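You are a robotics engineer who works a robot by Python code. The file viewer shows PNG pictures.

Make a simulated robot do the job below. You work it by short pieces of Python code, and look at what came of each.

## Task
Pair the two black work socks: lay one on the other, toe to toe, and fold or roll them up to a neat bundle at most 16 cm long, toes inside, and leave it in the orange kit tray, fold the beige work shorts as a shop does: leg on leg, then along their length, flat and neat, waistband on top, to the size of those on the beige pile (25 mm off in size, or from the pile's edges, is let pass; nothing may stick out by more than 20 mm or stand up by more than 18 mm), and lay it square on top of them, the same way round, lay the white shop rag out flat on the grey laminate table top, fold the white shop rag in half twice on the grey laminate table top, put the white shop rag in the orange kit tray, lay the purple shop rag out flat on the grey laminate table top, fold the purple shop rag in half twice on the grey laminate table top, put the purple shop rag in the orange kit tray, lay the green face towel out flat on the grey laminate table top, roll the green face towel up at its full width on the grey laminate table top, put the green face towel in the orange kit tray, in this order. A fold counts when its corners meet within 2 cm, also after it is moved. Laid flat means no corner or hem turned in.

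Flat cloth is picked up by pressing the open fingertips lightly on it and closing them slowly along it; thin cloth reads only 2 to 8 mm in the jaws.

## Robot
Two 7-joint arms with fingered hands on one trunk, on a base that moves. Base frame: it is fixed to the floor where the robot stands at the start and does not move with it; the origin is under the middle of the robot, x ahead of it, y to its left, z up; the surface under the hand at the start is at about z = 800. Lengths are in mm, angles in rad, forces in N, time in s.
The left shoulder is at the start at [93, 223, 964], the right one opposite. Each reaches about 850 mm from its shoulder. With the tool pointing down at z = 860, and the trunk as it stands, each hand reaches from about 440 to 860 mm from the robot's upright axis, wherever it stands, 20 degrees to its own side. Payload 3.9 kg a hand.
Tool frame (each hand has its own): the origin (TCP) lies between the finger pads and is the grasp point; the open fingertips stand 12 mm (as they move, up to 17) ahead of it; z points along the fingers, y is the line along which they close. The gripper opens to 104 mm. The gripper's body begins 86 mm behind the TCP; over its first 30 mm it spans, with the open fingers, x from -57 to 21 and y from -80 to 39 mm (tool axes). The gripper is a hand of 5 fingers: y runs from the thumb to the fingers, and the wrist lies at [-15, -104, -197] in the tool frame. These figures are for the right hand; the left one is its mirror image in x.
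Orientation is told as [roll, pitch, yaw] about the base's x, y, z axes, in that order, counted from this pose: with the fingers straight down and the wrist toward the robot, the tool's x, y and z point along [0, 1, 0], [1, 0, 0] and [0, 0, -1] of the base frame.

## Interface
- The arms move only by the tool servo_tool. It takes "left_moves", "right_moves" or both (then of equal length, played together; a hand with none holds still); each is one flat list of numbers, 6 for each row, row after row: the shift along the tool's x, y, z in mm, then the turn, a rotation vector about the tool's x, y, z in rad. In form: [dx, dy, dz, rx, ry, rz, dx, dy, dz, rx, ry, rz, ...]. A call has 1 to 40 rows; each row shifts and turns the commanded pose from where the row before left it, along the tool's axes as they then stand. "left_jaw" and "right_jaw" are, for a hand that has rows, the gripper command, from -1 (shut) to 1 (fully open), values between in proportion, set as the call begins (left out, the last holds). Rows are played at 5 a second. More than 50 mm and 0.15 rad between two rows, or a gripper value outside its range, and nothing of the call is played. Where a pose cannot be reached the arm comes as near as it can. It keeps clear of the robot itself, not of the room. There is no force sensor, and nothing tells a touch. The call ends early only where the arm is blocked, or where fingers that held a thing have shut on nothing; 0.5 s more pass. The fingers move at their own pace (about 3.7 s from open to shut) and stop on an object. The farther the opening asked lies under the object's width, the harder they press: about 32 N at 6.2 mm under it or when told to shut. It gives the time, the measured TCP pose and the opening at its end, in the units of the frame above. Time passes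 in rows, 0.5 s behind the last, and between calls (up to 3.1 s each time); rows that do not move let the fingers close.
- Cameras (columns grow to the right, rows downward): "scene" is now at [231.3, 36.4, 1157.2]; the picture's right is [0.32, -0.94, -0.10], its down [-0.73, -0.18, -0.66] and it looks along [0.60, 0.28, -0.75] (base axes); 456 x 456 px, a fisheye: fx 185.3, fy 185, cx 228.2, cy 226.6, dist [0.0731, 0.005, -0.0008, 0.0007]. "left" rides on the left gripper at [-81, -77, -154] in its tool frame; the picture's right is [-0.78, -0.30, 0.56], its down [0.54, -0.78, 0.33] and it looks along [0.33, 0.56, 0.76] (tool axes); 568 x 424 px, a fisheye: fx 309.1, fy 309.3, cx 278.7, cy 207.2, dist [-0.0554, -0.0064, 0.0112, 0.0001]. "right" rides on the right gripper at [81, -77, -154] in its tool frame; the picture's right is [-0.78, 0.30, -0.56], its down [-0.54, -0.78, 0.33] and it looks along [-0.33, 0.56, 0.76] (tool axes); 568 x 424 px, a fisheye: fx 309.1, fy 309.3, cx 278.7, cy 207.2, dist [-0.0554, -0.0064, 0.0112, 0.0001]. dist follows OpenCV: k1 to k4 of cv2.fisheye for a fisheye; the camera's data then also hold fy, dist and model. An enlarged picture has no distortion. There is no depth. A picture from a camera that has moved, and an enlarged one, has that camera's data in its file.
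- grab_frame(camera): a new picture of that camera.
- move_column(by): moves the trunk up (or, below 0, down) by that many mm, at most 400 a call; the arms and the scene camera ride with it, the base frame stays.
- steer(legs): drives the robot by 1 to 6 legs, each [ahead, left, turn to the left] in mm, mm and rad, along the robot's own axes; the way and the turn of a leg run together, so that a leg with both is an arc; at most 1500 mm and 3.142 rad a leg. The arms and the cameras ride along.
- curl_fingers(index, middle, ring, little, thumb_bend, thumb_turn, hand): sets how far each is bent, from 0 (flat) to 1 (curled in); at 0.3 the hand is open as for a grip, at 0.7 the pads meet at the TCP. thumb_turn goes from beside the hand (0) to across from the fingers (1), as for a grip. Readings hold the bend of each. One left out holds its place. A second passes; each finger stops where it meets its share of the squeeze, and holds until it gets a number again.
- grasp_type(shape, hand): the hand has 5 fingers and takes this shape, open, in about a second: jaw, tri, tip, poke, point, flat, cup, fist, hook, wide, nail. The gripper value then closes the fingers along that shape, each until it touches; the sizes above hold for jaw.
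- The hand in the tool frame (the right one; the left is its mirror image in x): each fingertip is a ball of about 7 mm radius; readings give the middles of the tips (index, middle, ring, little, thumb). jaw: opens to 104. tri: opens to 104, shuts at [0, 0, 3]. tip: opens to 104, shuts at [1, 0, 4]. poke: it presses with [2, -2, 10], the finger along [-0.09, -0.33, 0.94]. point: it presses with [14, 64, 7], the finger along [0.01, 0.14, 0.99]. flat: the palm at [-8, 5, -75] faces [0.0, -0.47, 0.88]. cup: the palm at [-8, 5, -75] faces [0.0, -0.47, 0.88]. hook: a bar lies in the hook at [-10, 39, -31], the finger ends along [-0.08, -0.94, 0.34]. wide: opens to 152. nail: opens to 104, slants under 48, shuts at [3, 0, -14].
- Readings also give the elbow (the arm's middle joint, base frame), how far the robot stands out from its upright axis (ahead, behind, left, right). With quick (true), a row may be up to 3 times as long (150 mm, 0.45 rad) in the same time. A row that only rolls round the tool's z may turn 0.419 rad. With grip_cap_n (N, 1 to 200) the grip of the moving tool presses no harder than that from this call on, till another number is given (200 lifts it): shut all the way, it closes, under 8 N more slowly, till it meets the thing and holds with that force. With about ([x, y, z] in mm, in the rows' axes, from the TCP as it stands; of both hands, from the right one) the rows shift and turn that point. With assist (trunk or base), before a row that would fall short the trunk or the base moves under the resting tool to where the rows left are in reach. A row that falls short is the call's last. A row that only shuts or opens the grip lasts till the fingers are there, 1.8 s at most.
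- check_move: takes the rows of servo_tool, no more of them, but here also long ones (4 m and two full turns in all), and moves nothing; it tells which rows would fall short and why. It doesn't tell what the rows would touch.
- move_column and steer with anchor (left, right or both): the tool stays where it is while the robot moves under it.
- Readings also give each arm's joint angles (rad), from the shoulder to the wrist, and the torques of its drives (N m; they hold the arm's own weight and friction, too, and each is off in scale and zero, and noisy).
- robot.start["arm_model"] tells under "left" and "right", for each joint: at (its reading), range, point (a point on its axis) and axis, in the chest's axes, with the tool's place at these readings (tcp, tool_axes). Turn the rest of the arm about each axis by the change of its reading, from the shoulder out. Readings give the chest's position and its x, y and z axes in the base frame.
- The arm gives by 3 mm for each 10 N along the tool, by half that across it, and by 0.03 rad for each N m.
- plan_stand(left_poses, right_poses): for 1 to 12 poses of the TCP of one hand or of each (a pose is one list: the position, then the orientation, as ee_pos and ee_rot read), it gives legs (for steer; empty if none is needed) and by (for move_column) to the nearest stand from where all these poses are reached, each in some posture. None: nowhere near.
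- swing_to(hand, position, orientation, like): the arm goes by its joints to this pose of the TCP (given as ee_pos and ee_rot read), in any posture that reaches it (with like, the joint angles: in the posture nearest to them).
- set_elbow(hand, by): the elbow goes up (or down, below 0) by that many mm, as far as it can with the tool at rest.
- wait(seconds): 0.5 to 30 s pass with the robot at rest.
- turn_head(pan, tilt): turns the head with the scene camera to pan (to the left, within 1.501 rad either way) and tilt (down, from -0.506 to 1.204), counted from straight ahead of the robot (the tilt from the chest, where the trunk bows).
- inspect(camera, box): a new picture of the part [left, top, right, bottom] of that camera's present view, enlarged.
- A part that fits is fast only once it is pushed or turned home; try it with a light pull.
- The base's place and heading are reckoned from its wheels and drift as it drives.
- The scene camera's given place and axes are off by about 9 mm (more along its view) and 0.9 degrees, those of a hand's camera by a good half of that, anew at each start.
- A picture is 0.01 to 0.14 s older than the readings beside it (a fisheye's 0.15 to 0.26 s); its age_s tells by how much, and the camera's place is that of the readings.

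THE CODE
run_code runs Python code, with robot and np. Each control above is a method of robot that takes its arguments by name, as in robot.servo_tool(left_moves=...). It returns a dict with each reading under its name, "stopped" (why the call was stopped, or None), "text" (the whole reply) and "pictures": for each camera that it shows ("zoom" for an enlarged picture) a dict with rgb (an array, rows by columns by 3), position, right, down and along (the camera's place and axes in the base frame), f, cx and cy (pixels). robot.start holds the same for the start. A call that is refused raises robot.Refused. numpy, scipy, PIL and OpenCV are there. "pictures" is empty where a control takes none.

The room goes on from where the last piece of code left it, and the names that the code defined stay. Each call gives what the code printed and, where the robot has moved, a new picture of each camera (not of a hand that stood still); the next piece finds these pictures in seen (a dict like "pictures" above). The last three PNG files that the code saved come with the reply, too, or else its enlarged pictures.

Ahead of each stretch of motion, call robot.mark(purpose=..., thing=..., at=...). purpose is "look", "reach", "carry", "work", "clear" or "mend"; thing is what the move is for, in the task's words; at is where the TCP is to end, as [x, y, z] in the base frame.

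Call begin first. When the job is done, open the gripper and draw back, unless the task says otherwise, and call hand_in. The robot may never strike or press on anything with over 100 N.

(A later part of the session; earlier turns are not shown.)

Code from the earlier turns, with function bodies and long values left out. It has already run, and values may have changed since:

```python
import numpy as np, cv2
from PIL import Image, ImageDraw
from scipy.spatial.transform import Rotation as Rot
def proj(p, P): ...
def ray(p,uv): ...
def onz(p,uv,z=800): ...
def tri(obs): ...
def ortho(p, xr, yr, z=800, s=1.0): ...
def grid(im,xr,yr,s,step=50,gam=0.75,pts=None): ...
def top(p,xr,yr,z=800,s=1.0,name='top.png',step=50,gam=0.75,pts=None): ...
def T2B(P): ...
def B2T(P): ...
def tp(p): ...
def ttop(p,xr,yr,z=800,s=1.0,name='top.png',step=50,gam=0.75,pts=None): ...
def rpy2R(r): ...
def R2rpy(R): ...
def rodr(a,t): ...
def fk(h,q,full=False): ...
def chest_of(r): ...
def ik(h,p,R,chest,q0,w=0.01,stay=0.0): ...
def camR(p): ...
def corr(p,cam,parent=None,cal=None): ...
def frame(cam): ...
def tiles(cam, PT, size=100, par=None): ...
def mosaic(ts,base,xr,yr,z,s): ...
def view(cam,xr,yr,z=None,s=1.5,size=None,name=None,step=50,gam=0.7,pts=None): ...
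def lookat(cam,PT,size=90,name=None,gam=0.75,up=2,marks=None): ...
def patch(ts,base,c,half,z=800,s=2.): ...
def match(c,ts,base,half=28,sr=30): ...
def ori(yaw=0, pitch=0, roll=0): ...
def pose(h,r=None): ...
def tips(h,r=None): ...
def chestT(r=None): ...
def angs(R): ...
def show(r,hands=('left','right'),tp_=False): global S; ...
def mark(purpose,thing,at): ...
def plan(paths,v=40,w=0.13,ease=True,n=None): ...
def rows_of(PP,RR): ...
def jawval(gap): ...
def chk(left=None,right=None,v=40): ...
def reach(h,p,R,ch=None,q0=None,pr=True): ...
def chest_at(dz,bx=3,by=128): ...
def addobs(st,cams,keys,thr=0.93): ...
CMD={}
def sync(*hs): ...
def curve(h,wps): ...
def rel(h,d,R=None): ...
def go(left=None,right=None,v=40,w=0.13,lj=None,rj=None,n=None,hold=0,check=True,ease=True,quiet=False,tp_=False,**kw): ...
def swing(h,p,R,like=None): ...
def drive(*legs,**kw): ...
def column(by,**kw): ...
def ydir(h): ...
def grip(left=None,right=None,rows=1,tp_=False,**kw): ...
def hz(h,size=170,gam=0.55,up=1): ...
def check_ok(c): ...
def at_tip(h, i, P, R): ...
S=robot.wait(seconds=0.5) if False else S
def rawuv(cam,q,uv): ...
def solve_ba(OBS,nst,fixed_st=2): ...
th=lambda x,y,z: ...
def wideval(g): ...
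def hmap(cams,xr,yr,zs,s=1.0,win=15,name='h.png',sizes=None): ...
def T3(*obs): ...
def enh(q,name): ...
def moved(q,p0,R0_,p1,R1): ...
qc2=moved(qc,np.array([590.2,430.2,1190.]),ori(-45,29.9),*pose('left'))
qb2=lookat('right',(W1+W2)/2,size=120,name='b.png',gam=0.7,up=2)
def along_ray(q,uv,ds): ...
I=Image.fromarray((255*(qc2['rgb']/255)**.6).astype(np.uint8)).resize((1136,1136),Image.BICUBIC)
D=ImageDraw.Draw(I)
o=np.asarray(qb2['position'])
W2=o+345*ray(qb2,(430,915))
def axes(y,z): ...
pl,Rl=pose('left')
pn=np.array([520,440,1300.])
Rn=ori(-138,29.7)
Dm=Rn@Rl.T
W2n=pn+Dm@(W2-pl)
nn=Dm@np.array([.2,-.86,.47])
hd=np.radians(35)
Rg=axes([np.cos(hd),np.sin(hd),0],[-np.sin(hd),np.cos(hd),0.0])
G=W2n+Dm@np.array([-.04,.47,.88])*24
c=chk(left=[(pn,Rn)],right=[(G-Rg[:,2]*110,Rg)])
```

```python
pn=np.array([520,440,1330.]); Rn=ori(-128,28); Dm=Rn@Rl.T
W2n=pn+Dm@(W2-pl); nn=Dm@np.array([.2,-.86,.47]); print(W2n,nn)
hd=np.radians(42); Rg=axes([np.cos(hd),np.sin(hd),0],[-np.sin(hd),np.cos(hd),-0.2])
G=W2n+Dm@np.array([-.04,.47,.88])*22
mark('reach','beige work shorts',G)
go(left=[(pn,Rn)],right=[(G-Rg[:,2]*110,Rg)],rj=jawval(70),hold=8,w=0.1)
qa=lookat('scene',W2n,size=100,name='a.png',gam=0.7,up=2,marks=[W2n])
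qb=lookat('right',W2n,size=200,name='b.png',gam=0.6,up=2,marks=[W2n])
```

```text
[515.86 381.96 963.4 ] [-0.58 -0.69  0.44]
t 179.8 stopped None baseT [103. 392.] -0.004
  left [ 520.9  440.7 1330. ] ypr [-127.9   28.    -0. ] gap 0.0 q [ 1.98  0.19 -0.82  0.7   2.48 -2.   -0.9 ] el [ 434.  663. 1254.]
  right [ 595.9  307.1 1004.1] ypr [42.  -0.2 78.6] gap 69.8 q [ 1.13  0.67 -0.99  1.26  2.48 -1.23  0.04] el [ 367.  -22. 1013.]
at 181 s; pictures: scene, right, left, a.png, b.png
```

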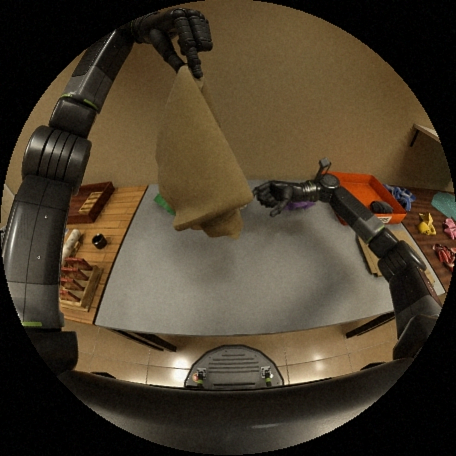

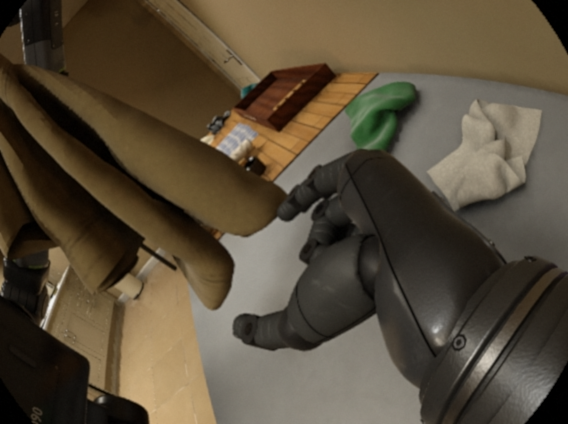

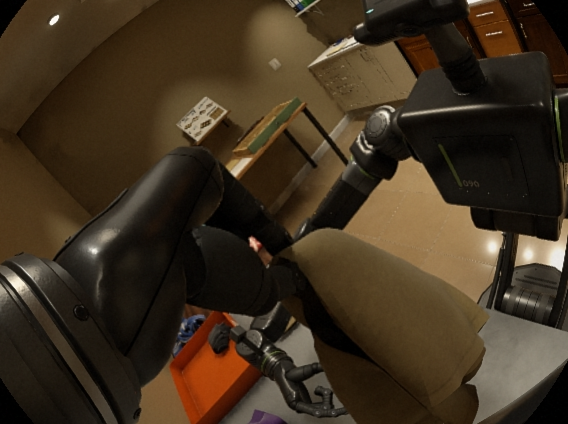

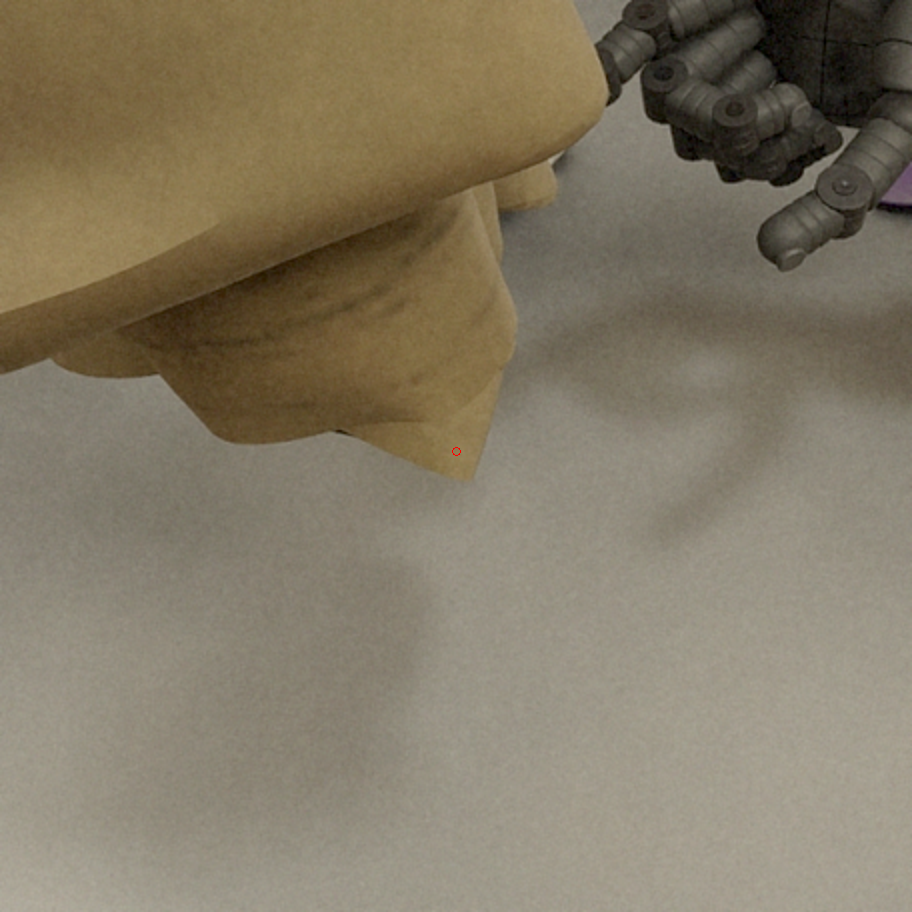

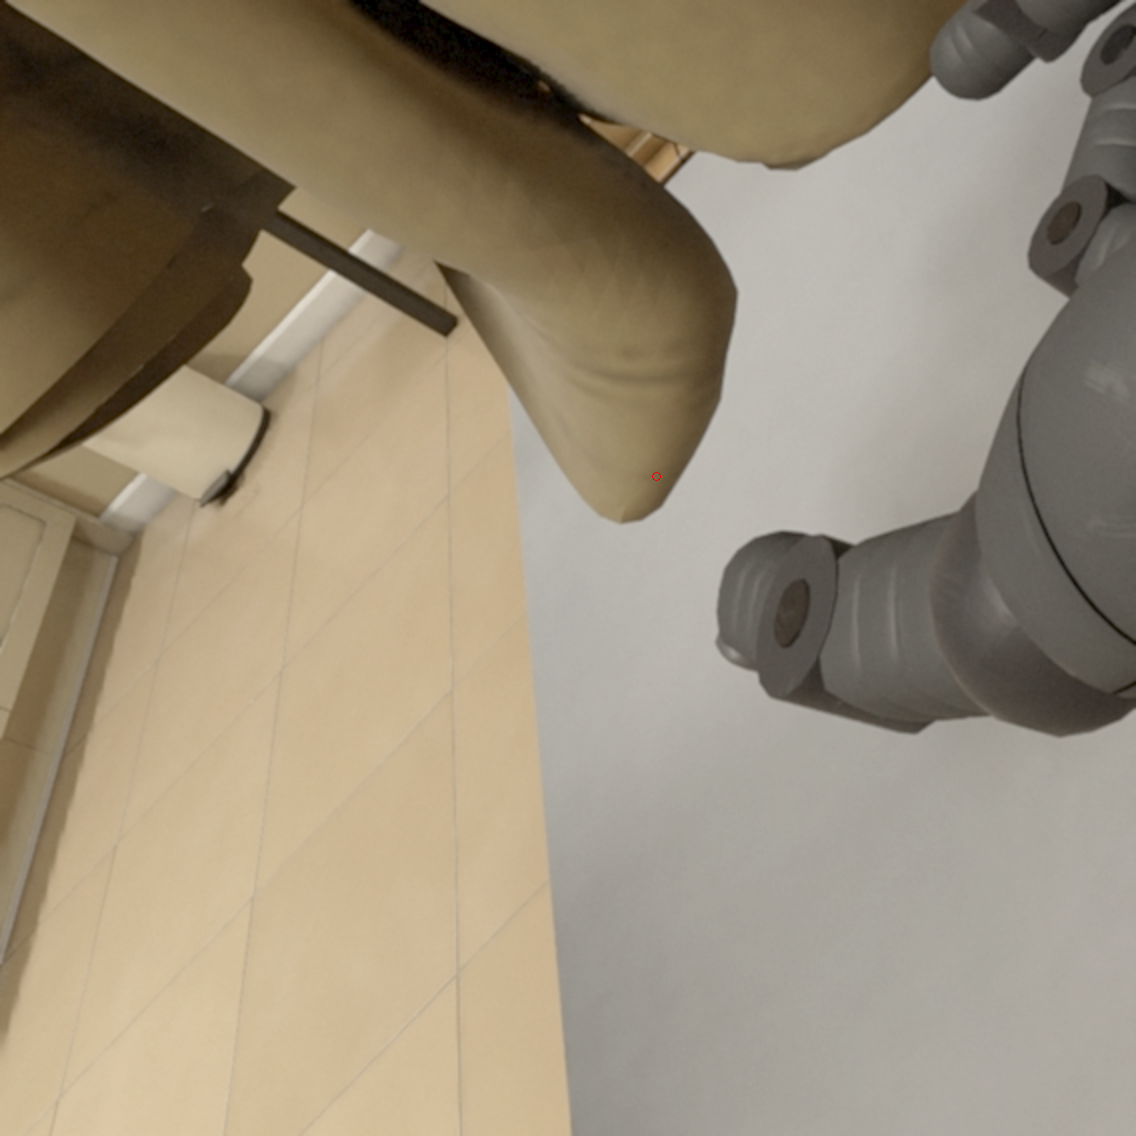

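```python
W2=T3((qa,(474,480)),(qb,(640,518))); LB=T3((qa,(555,200)),(qb,(790,168)))
for d in (225,235,245,255): 
    X=qb['position']+d*ray(qb,(690,372)); print(d,X.round(),np.linalg.norm(X-W2).round(),proj(qa,X).round())
for d in (290,310,330): 
    X=qb['position']+d*ray(qb,(440,263)); print(d,X.round(),np.linalg.norm(X-W2).round(),proj(qa,X).round())
print(tips('right')[[0,4]],np.linalg.norm(W2-qb['position']))
```

```text
[507.7 377.6 961.2] [1. 1.]
[ 586.6  350.4 1003.5] [3.6 3.6]
225 [ 557.  335. 1003.] 78.0 [610. 256.]
235 [554. 343. 998.] 69.0 [583. 276.]
245 [551. 351. 993.] 60.0 [556. 296.]
255 [547. 359. 988.] 51.0 [529. 316.]
290 [ 520.  404. 1020.] 66.0 [377. 309.]
310 [ 513.  421. 1014.] 68.0 [314. 347.]
330 [ 505.  439. 1007.] 77.0 [252. 385.]
[[ 624.3   337.72 1003.18]
 [ 562.7   281.05 1003.09]] 297.83064573833377
at 181 s; pictures: none, as the robot has not moved
```

```python
Rg=axes([.55,.67,-.45],[-.77,.63,0.0]); G=np.array([526,384,985.])
mark('reach','beige work shorts',G)
go(right=[(G-Rg[:,2]*65+[0,0,-6],Rg),(G,Rg)],rj=jawval(52),v=18,hold=4)
qa=lookat('scene',G,size=76,name='a.png',gam=0.7,up=2,marks=[G])
qb=hz('right',size=200)
```

```text
t 183.3 stopped None baseT [103. 392.] -0.004
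  right [526.2 382.9 984.4] ypr [ 50.9 -27.4  90. ] gap 52.0 q [ 1.17  0.62 -1.19  1.45  2.43 -1.16  0.56] el [ 378.   -9. 1016.]
at 184 s; pictures: scene, right, a.png, z_right.png
```

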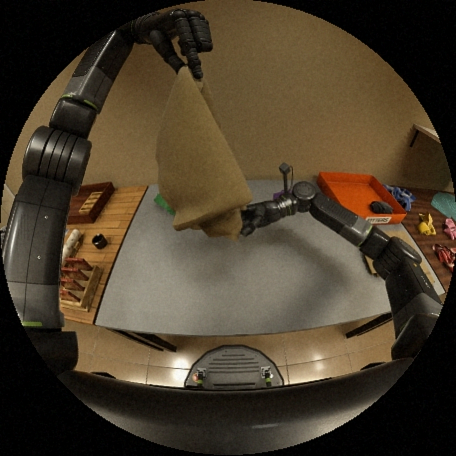

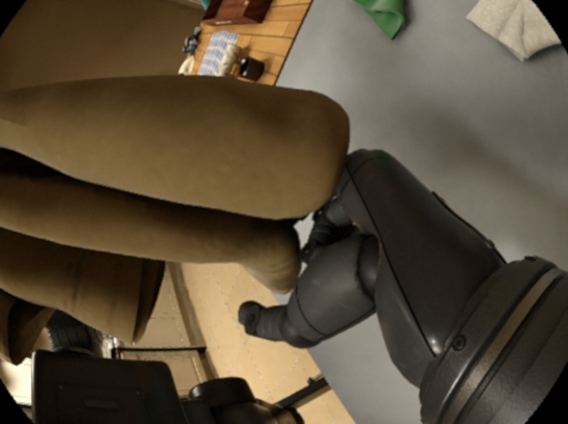

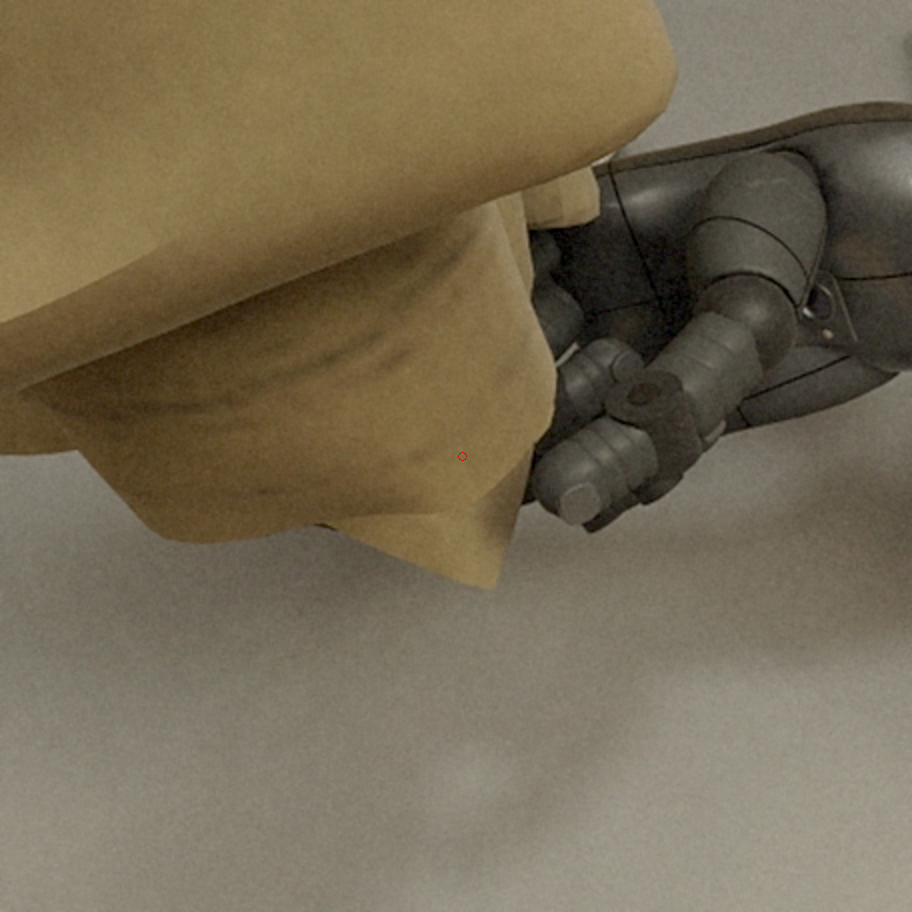

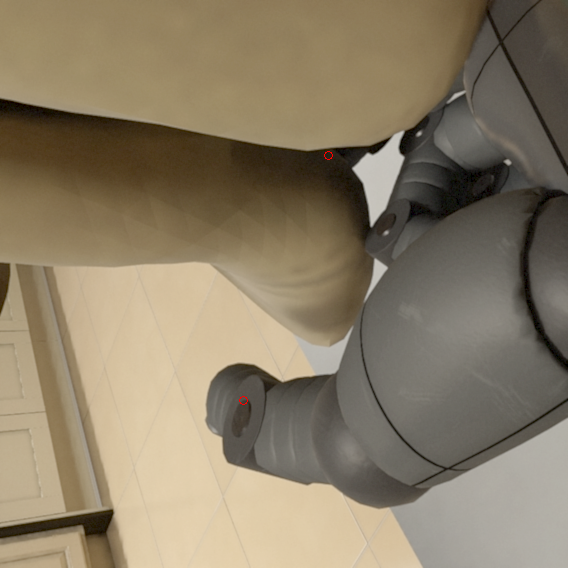

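```python
grip(right=-1,tp_=True,grip_cap_n=24); grip(right=-1,rows=3,tp_=True)
qa=lookat('scene',G,size=76,name='a.png',gam=0.7,up=1,marks=[G])
qb=hz('right',size=170)
```

```text
t 187.1 stopped None baseT [103. 392.] -0.004
  right [526.2 383.  984.4] ypr [ 50.9 -27.4  90. ] gap 0.0 q [ 1.17  0.62 -1.19  1.45  2.43 -1.16  0.56] el [ 378.   -9. 1016.]
    tips [[1.4, 5.0, 4.6], [-8.5, -3.4, -54.5], [-25.0, -7.2, -60.9], [-36.4, -8.7, -67.0], [-0.2, -8.7, 4.5]] bend [0.66, 0.97, 0.99, 1.0, 0.7, 1.0] tq [14.63, 0.74, 4.46, 3.0, 1.09, 0.16, 0.14]
t 188.0 stopped None baseT [103. 392.] -0.004
  right [526.2 382.9 984.4] ypr [ 50.9 -27.4  90. ] gap 0.0 q [ 1.17  0.62 -1.19  1.45  2.43 -1.16  0.56] el [ 378.   -9. 1016.]
    tips [[1.4, 5.0, 4.6], [-7.5, -2.4, -59.0], [-25.1, -4.1, -66.8], [-36.2, -6.2, -70.1], [-0.2, -8.7, 4.5]] bend [0.67, 1.0, 1.0, 1.0, 0.7, 1.0] tq [14.72, 0.49, 4.78, 3.02, 1.15, 0.15, 0.16]
at 188 s; pictures: scene, right, a.png, z_right.png
```

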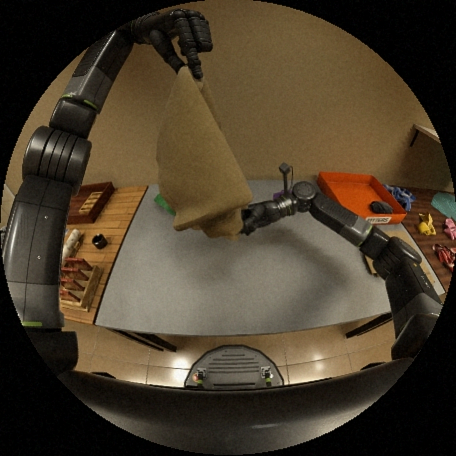

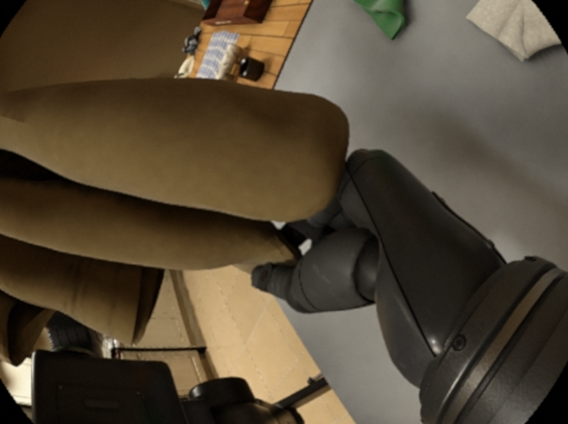

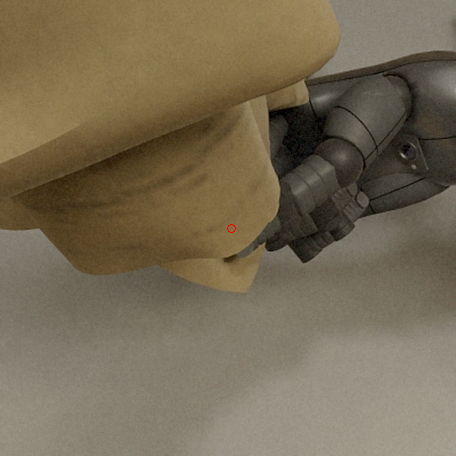

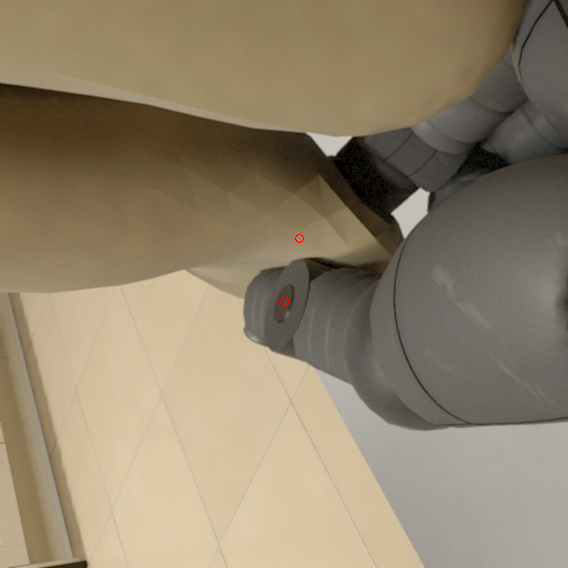

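```python
mark('work','beige work shorts',[560,330,1380])
Lw=[([520,530,1225],ori(-105,25)),([535,510,1040],ori(-80,15))]; Rw=[([555,260,1100],ori(30,-10,70)),([560,275,1255],ori(20,5,50))]
go(left=Lw,right=Rw,v=32,w=0.11)
go(left=[rel('left',[0,0,0])],n=5,lj=jawval(60))
go(left=[([530,590,1070],ori(-65,15)),([520,660,1080],ori(-50,15))],right=[([560,295,1330],ori(20,12,48)),([560,320,1390],ori(20,20,45))],v=30,hold=8)
qa=lookat('scene',[560,340,1120],size=230,name='a.png',gam=0.7,up=2)
qb=lookat('left',[560,340,1000],size=300,name='b.png',gam=0.7,up=2)
```

```text
t 191.0 stopped None baseT [103. 392.] -0.004
  left [ 534.9  511.3 1040.3] ypr [-80.3  15.2  -0.1] gap 0.0 q [ 1.36  0.94 -0.98  1.9   1.96 -1.16 -0.51] el [ 333.  870. 1089.]
  right [ 561.3  275.6 1254.5] ypr [20.   4.8 50. ] gap 0.0 q [ 1.78  0.92 -1.01  1.69  2.01 -1.15  0.82] el [ 337.  -82. 1175.]
t 193.7 stopped None baseT [103. 392.] -0.004
  left [ 535.1  509.7 1040.2] ypr [-80.3  15.2  -0.1] gap 61.0 q [ 1.36  0.94 -0.98  1.9   1.95 -1.16 -0.51] el [ 333.  869. 1089.]
t 197.7 stopped None baseT [103. 392.] -0.004
  left [ 520.6  659.5 1080.3] ypr [-50.   15.1  -0.1] gap 61.0 q [ 1.39  1.43 -0.92  2.04  1.94 -1.06 -0.25] el [ 196.  936. 1131.]
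  right [ 561.5  319.3 1389.5] ypr [19.6 19.8 45.3] gap 0.0 q [ 2.06  0.72 -1.01  1.5   1.9  -1.15  0.83] el [ 360.  -35. 1249.]
at 199 s; pictures: scene, right, left, a.png, b.png
```

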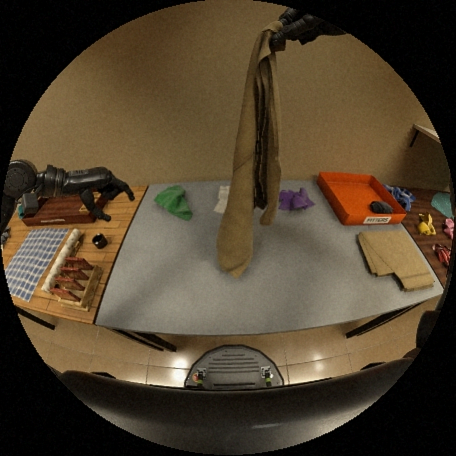

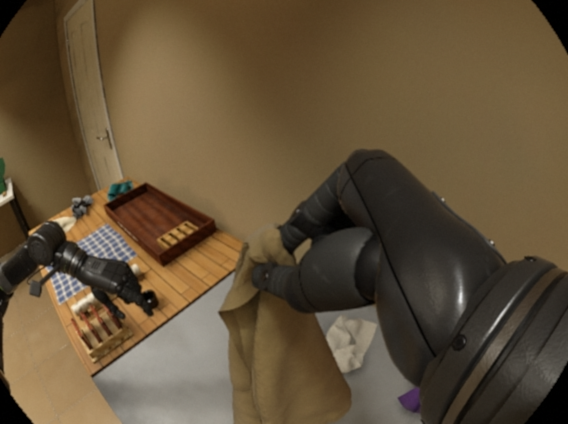

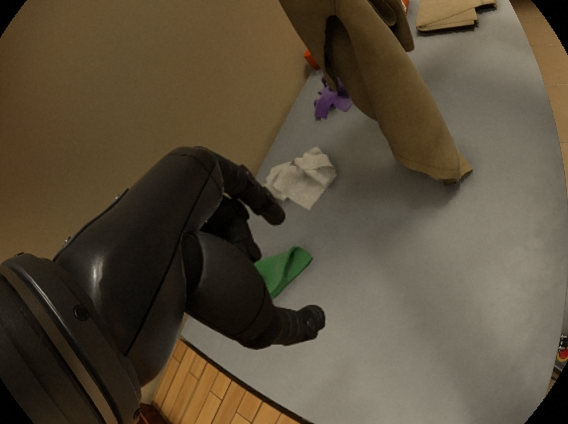

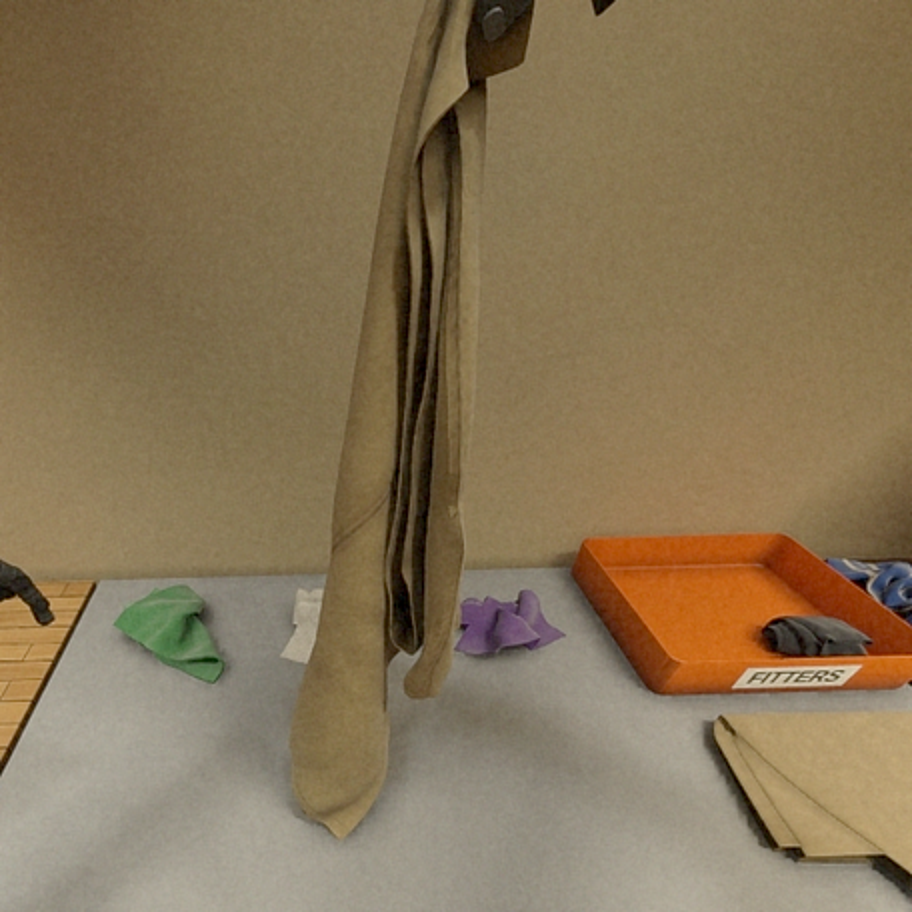

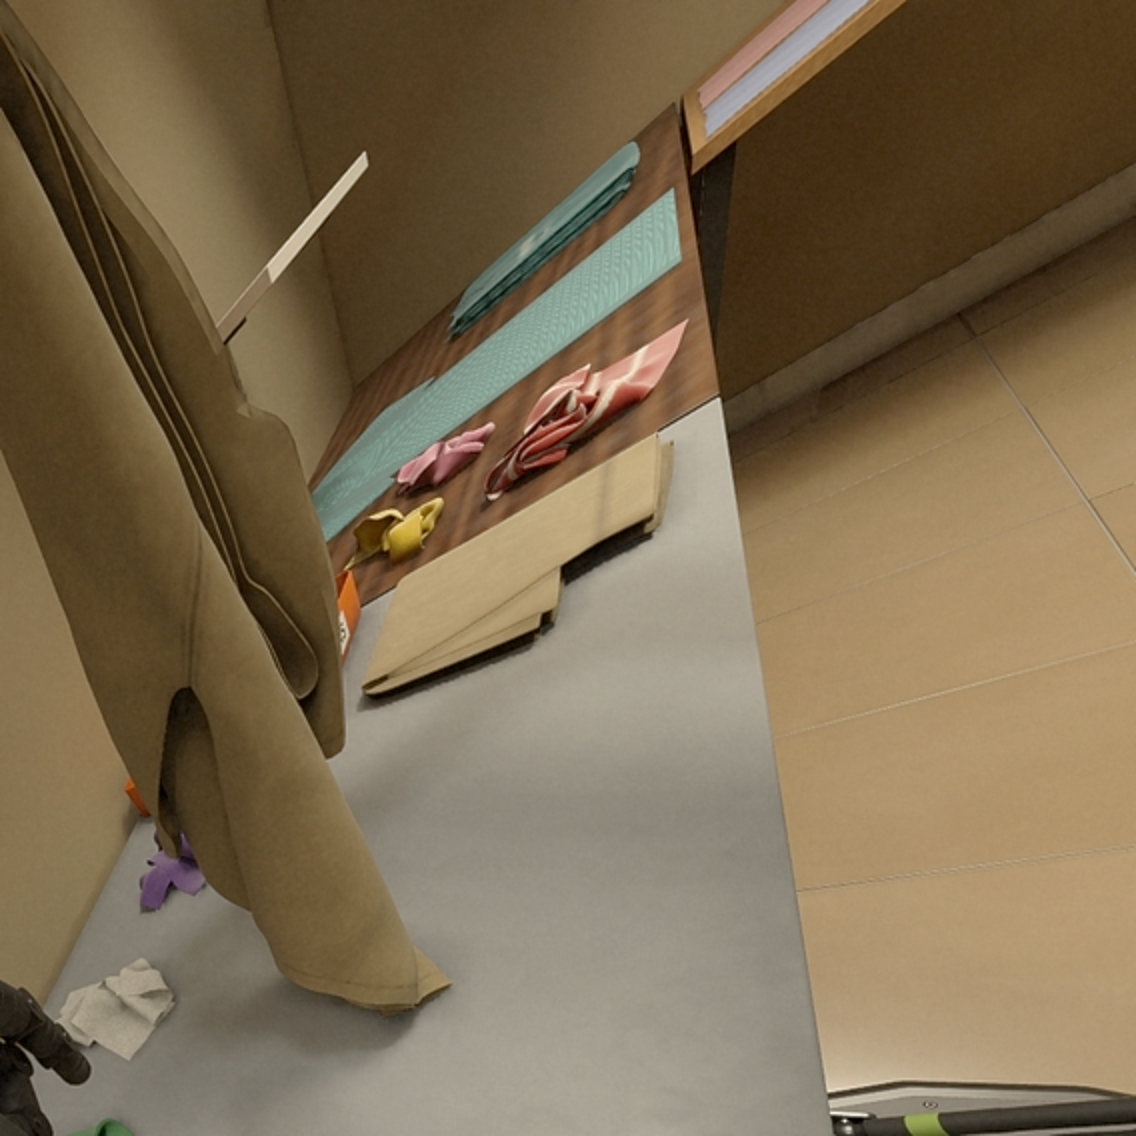

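```python
X=T3((qa,(410,652)),(qb,(305,697))); T3((qa,(425,697)),(qb,(335,755)))
qa2=lookat('scene',X+[0,0,40],size=76,name='a.png',gam=0.7,up=2); enh(qa2,'a.png')
qb2=lookat('left',X+[0,0,40],size=110,name='b.png',gam=0.7,up=2); enh(qb2,'b.png')
qc2=lookat('right',[560,320,1340],size=260,name='c.png',gam=0.7,up=1)
```

```text
[ 529.9  321.9 1049.8] [0.6 0.6]
[532.  300.  990.5] [1.1 1.1]
at 200 s; pictures: a.png, b.png, c.png
```

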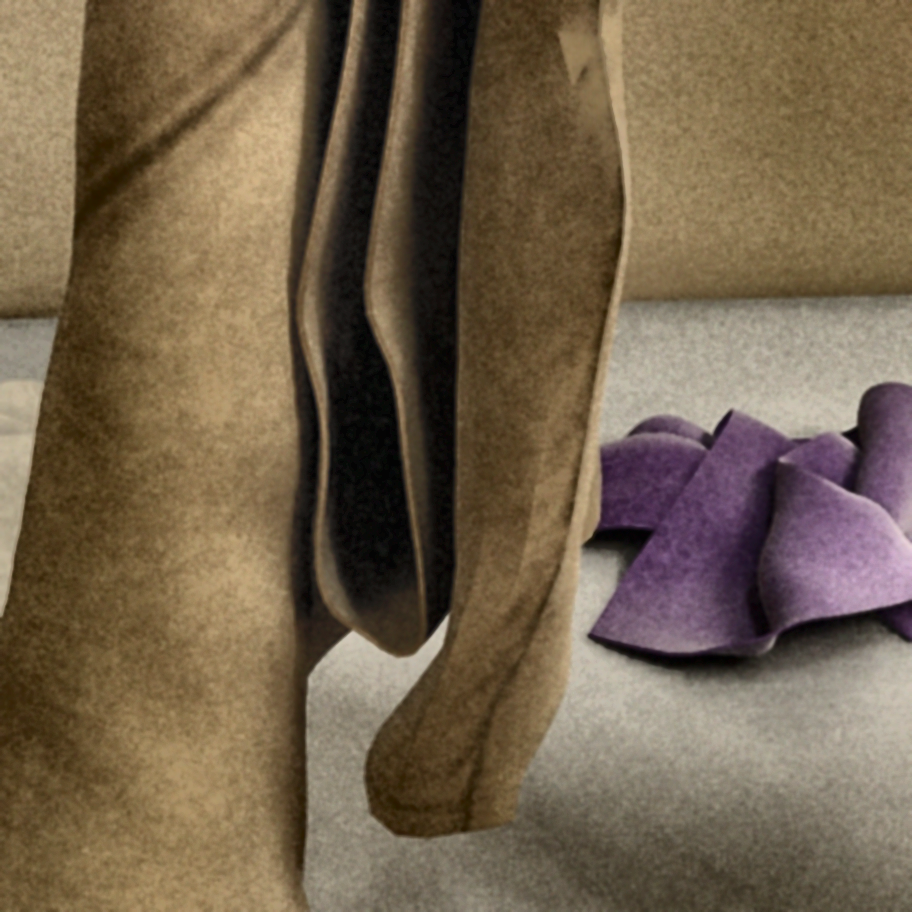

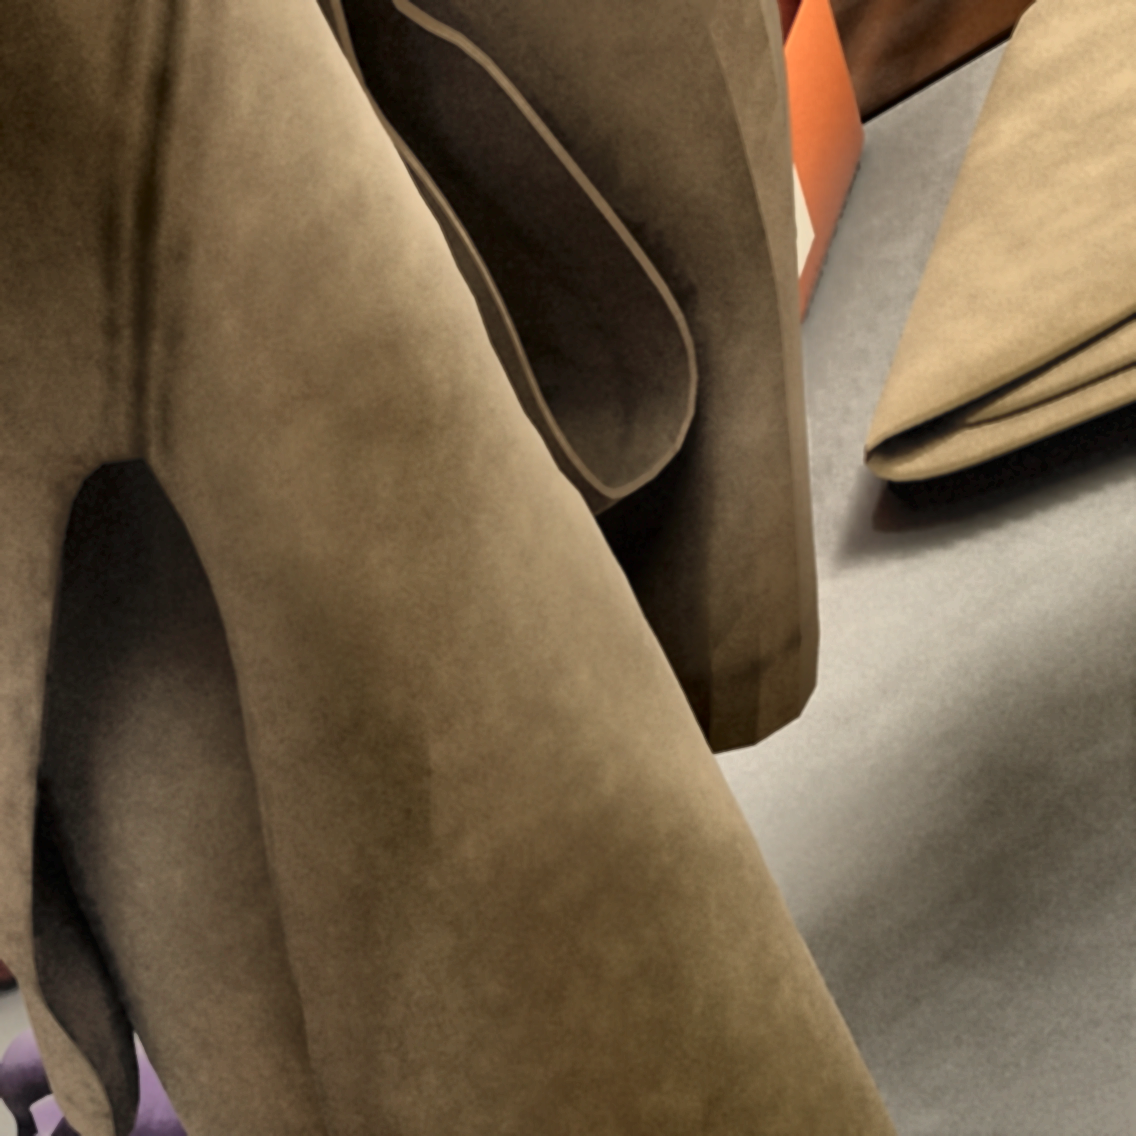

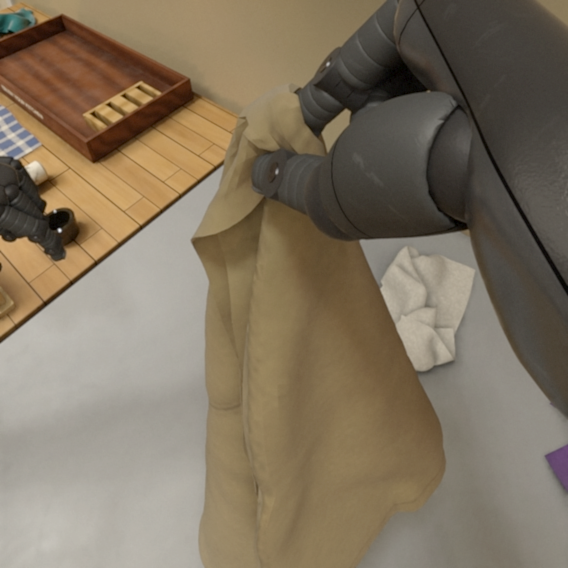

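```python
def match_curves(qa,ca,qb,cb):
    from scipy.interpolate import interp1d
    cb=np.array(cb,float); f=interp1d(np.arange(len(cb)),cb,axis=0); B=f(np.linspace(0,len(cb)-1,200))
    for a in ca:
        r=[tri([(qa,a),(qb,b)]) for b in B]; k=int(np.argmin([x[1][0] for x in r])); print(a,B[k].round(),r[k][0].round(1),round(r[k][1][0],1))
print('right lip'); match_curves(qa2,[(368,310),(400,400),(420,540),(422,630),(405,655)],qb2,[(400,5),(465,50),(560,150),(640,255),(690,340),(693,410),(675,455),(612,495)])
print('left lip'); match_curves(qa2,[(322,420),(320,550),(330,600),(360,635)],qb2,[(390,120),(440,200),(490,290),(540,410),(580,460),(612,495)])
print('leg A fold'); match_curves(qa2,[(150,400),(150,650)],qb2,[(320,0),(420,180),(560,470),(700,730),(890,1130)])
print('leg B fold'); match_curves(qa2,[(590,450),(540,620)],qb2,[(775,0),(795,200),(800,400),(815,650)])
```

```text
right lip
(368, 310) [402.   7.] [ 529.6  337.9 1129.3] 0.0
(400, 400) [497.  84.] [ 524.8  331.  1113.2] 0.1
(420, 540) [622. 232.] [ 518.2  324.9 1085.9] 0.1
(422, 630) [614. 494.] [ 533.6  317.7 1049.6] 0.0
(405, 655) [677. 449.] [ 521.1  323.5 1053.9] 0.0
left lip
(322, 420) [454. 225.] [ 531.   343.8 1104.8] 0.1
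(320, 550) [546. 417.] [ 529.5  341.7 1074.8] 0.0
(330, 600) [590. 471.] [ 527.6  338.9 1063.5] 0.0
(360, 635) [612. 495.] [ 528.   331.9 1054.9] 1.0
leg A fold
(150, 400) [432. 205.] [ 519.1  377.4 1118.5] 0.0
(150, 650) [623. 588.] [ 514.6  376.1 1062.5] 0.1
leg B fold
(590, 450) [775.   0.] [ 506.1  299.1 1102. ] 10.4
(540, 620) [788. 130.] [ 501.8  303.9 1079.2] 0.0
at 200 s; pictures: none, as the robot has not moved
```

```python
d=np.array([90,40,0.]); Rg=ori(-22,75); G=np.array([536,329,1048.])+d
reach('left',G-Rg[:,2]*80,Rg,q0=S['left_joint angles']); reach('left',G,Rg,q0=S['left_joint angles'])
mark('reach','beige work shorts',G)
go(left=[([520,540,1075],ori(-35,50)),(G-Rg[:,2]*85,Rg)],right=[rel('right',d*0.7),rel('right',d)],lj=jawval(30),v=25,w=0.1,hold=10)
qa2=lookat('scene',G+[-10,0,30],size=76,name='a.png',gam=0.7,up=2); enh(qa2,'a.png')
qb2=lookat('left',G+[-10,0,30],size=150,name='b.png',gam=0.7,up=2); enh(qb2,'b.png')
```

```text
left [ 554.  398. 1069.] [-22.  75.   0.] q [ 0.43  0.39 -0.81  2.34 -0.78 -0.74  1.04] err 0.0 0.0 el [254. 723. 851.]
left [ 626.  369. 1048.] [-22.  75.   0.] q [ 0.64  0.37 -0.93  2.05 -0.9  -0.72  1.32] err 0.0 0.0 el [310. 716. 880.]
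CHECK: left hand would fall short: row 8, 9, 10, 11, 12, 13, 14 (row 8: joint 4 at its end (1 is at the shoulder); short by 20.0 mm and 0.087 rad; another posture of the arm reaches the last pose; with assist the robot looks for a place from which the rows are in reach)
left fingertips at the last pose, as now bent (base frame): [[394.0, 563.0, 1105.0], [333.0, 574.0, 1079.0], [326.0, 590.0, 1077.0], [320.0, 602.0, 1078.0], [373.0, 564.0, 1033.0]]
right fingertips at the last pose, as now bent (base frame): [[490.0, 567.0, 1388.0], [508.0, 515.0, 1422.0], [520.0, 502.0, 1415.0], [527.0, 494.0, 1409.0], [482.0, 558.0, 1384.0]]
Traceback (most recent call last):
  File "code70", line 5, in <module>
    go(left=[([520,540,1075],ori(-35,50)),(G-Rg[:,2]*85,Rg)],right=[rel('right',d*0.7),rel('right',d)],lj=jawval(30),v=25,w=0.1,hold=10)
    ~~^^^^^^^^^^^^^^^^^^^^^^^^^^^^^^^^^^^^^^^^^^^^^^^^^^^^^^^^^^^^^^^^^^^^^^^^^^^^^^^^^^^^^^^^^^^^^^^^^^^^^^^^^^^^^^^^^^^^^^^^^^^^^^^^^^
RuntimeError: not reachable
at 200 s; pictures: scene
```

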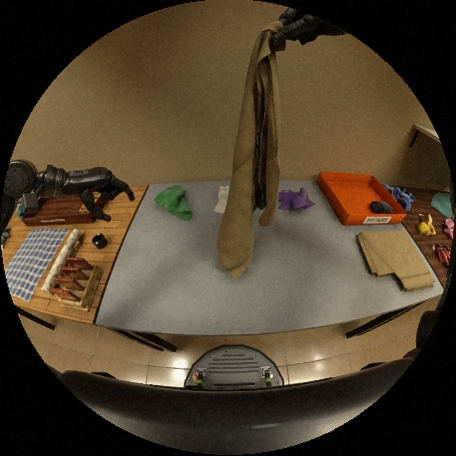

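```python
pr,Rr=CMD['right']; Dm=Rot.from_euler('z',-30,degrees=True).as_matrix(); pn=np.array([625,330,1400.]); Rn=Dm@Rr
reach('right',pn,Rn,q0=S['right_joint angles'])
G=pn+Dm@(np.array([536,329,1049.])-pr); Rg=ori(-50,58); print(G)
for k in(85,0): reach('left',G-Rg[:,2]*k+[0,0,-k*.3],Rg,q0=S['left_joint angles'])
Lw=[([545,540,1080],ori(-52,40)),(G-Rg[:,2]*85+[0,0,-25],Rg)]
c=chk(left=Lw+[(G,Rg)],right=[(pr*.3+pn*.7,Rot.from_euler('z',-20,degrees=True).as_matrix()@Rr),(pn,Rn),(pn,Rn)]); print(c['text'][:300])
```

```text
right [ 625.  330. 1400.] [-10.  20.  45.] q [ 2.14  0.58 -1.08  1.53  1.31 -1.28  1.37] err 0.0 0.0 el [ 374.    3. 1278.]
[ 608.72  349.79 1059.  ]
left [ 562.  405. 1079.] [-50.  58.   0.] q [ 0.77  0.73 -0.7   2.27  0.56 -0.5   0.53] err 0.0 0.0 el [307. 823. 953.]
left [ 609.  350. 1059.] [-50.  58.   0.] q [ 0.9   0.56 -0.87  2.05  0.4  -0.45  0.61] err 0.0 0.0 el [350. 776. 952.]
every row is in reach
left fingertips at the last pose, as now bent (base frame): [[472.0, 525.0, 1088.0], [420.0, 566.0, 1081.0], [421.0, 584.0, 1082.0], [421.0, 597.0, 1085.0], [437.0, 546.0, 1025.0]]
right fingertips at the last pose, as now bent (base frame): [[480.0, 529.0, 1399.0], [470.0, 475
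at 200 s; pictures: scene
```

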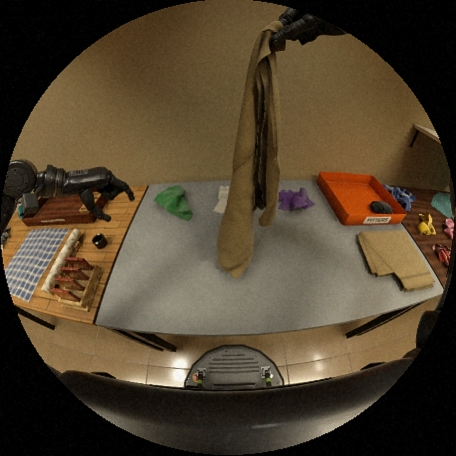

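```python
mark('reach','beige work shorts',G)
go(left=Lw,right=[(pr*.3+pn*.7,Rot.from_euler('z',-20,degrees=True).as_matrix()@Rr),(pn,Rn)],lj=jawval(30),v=22,w=0.1,hold=10)
qa2=lookat('scene',G+[-10,0,30],size=76,name='a.png',gam=0.7,up=2); enh(qa2,'a.png')
qb2=lookat('left',G+[-10,0,30],size=150,name='b.png',gam=0.7,up=2); enh(qb2,'b.png')
```

```text
t 205.8 stopped None baseT [103. 392.] -0.004
  left [ 562.5  404.1 1079.5] ypr [-49.7  58.1  -0.2] gap 26.9 q [ 0.84  0.77 -0.78  2.27  0.46 -0.48  0.68] el [313. 833. 969.]
  right [ 626.5  328.6 1399.4] ypr [-9.9 19.9 45. ] gap 0.0 q [ 2.24  0.62 -1.24  1.53  1.41 -1.18  1.39] el [ 354.   -7. 1297.]
at 206 s; pictures: scene, right, left, a.png, b.png
```

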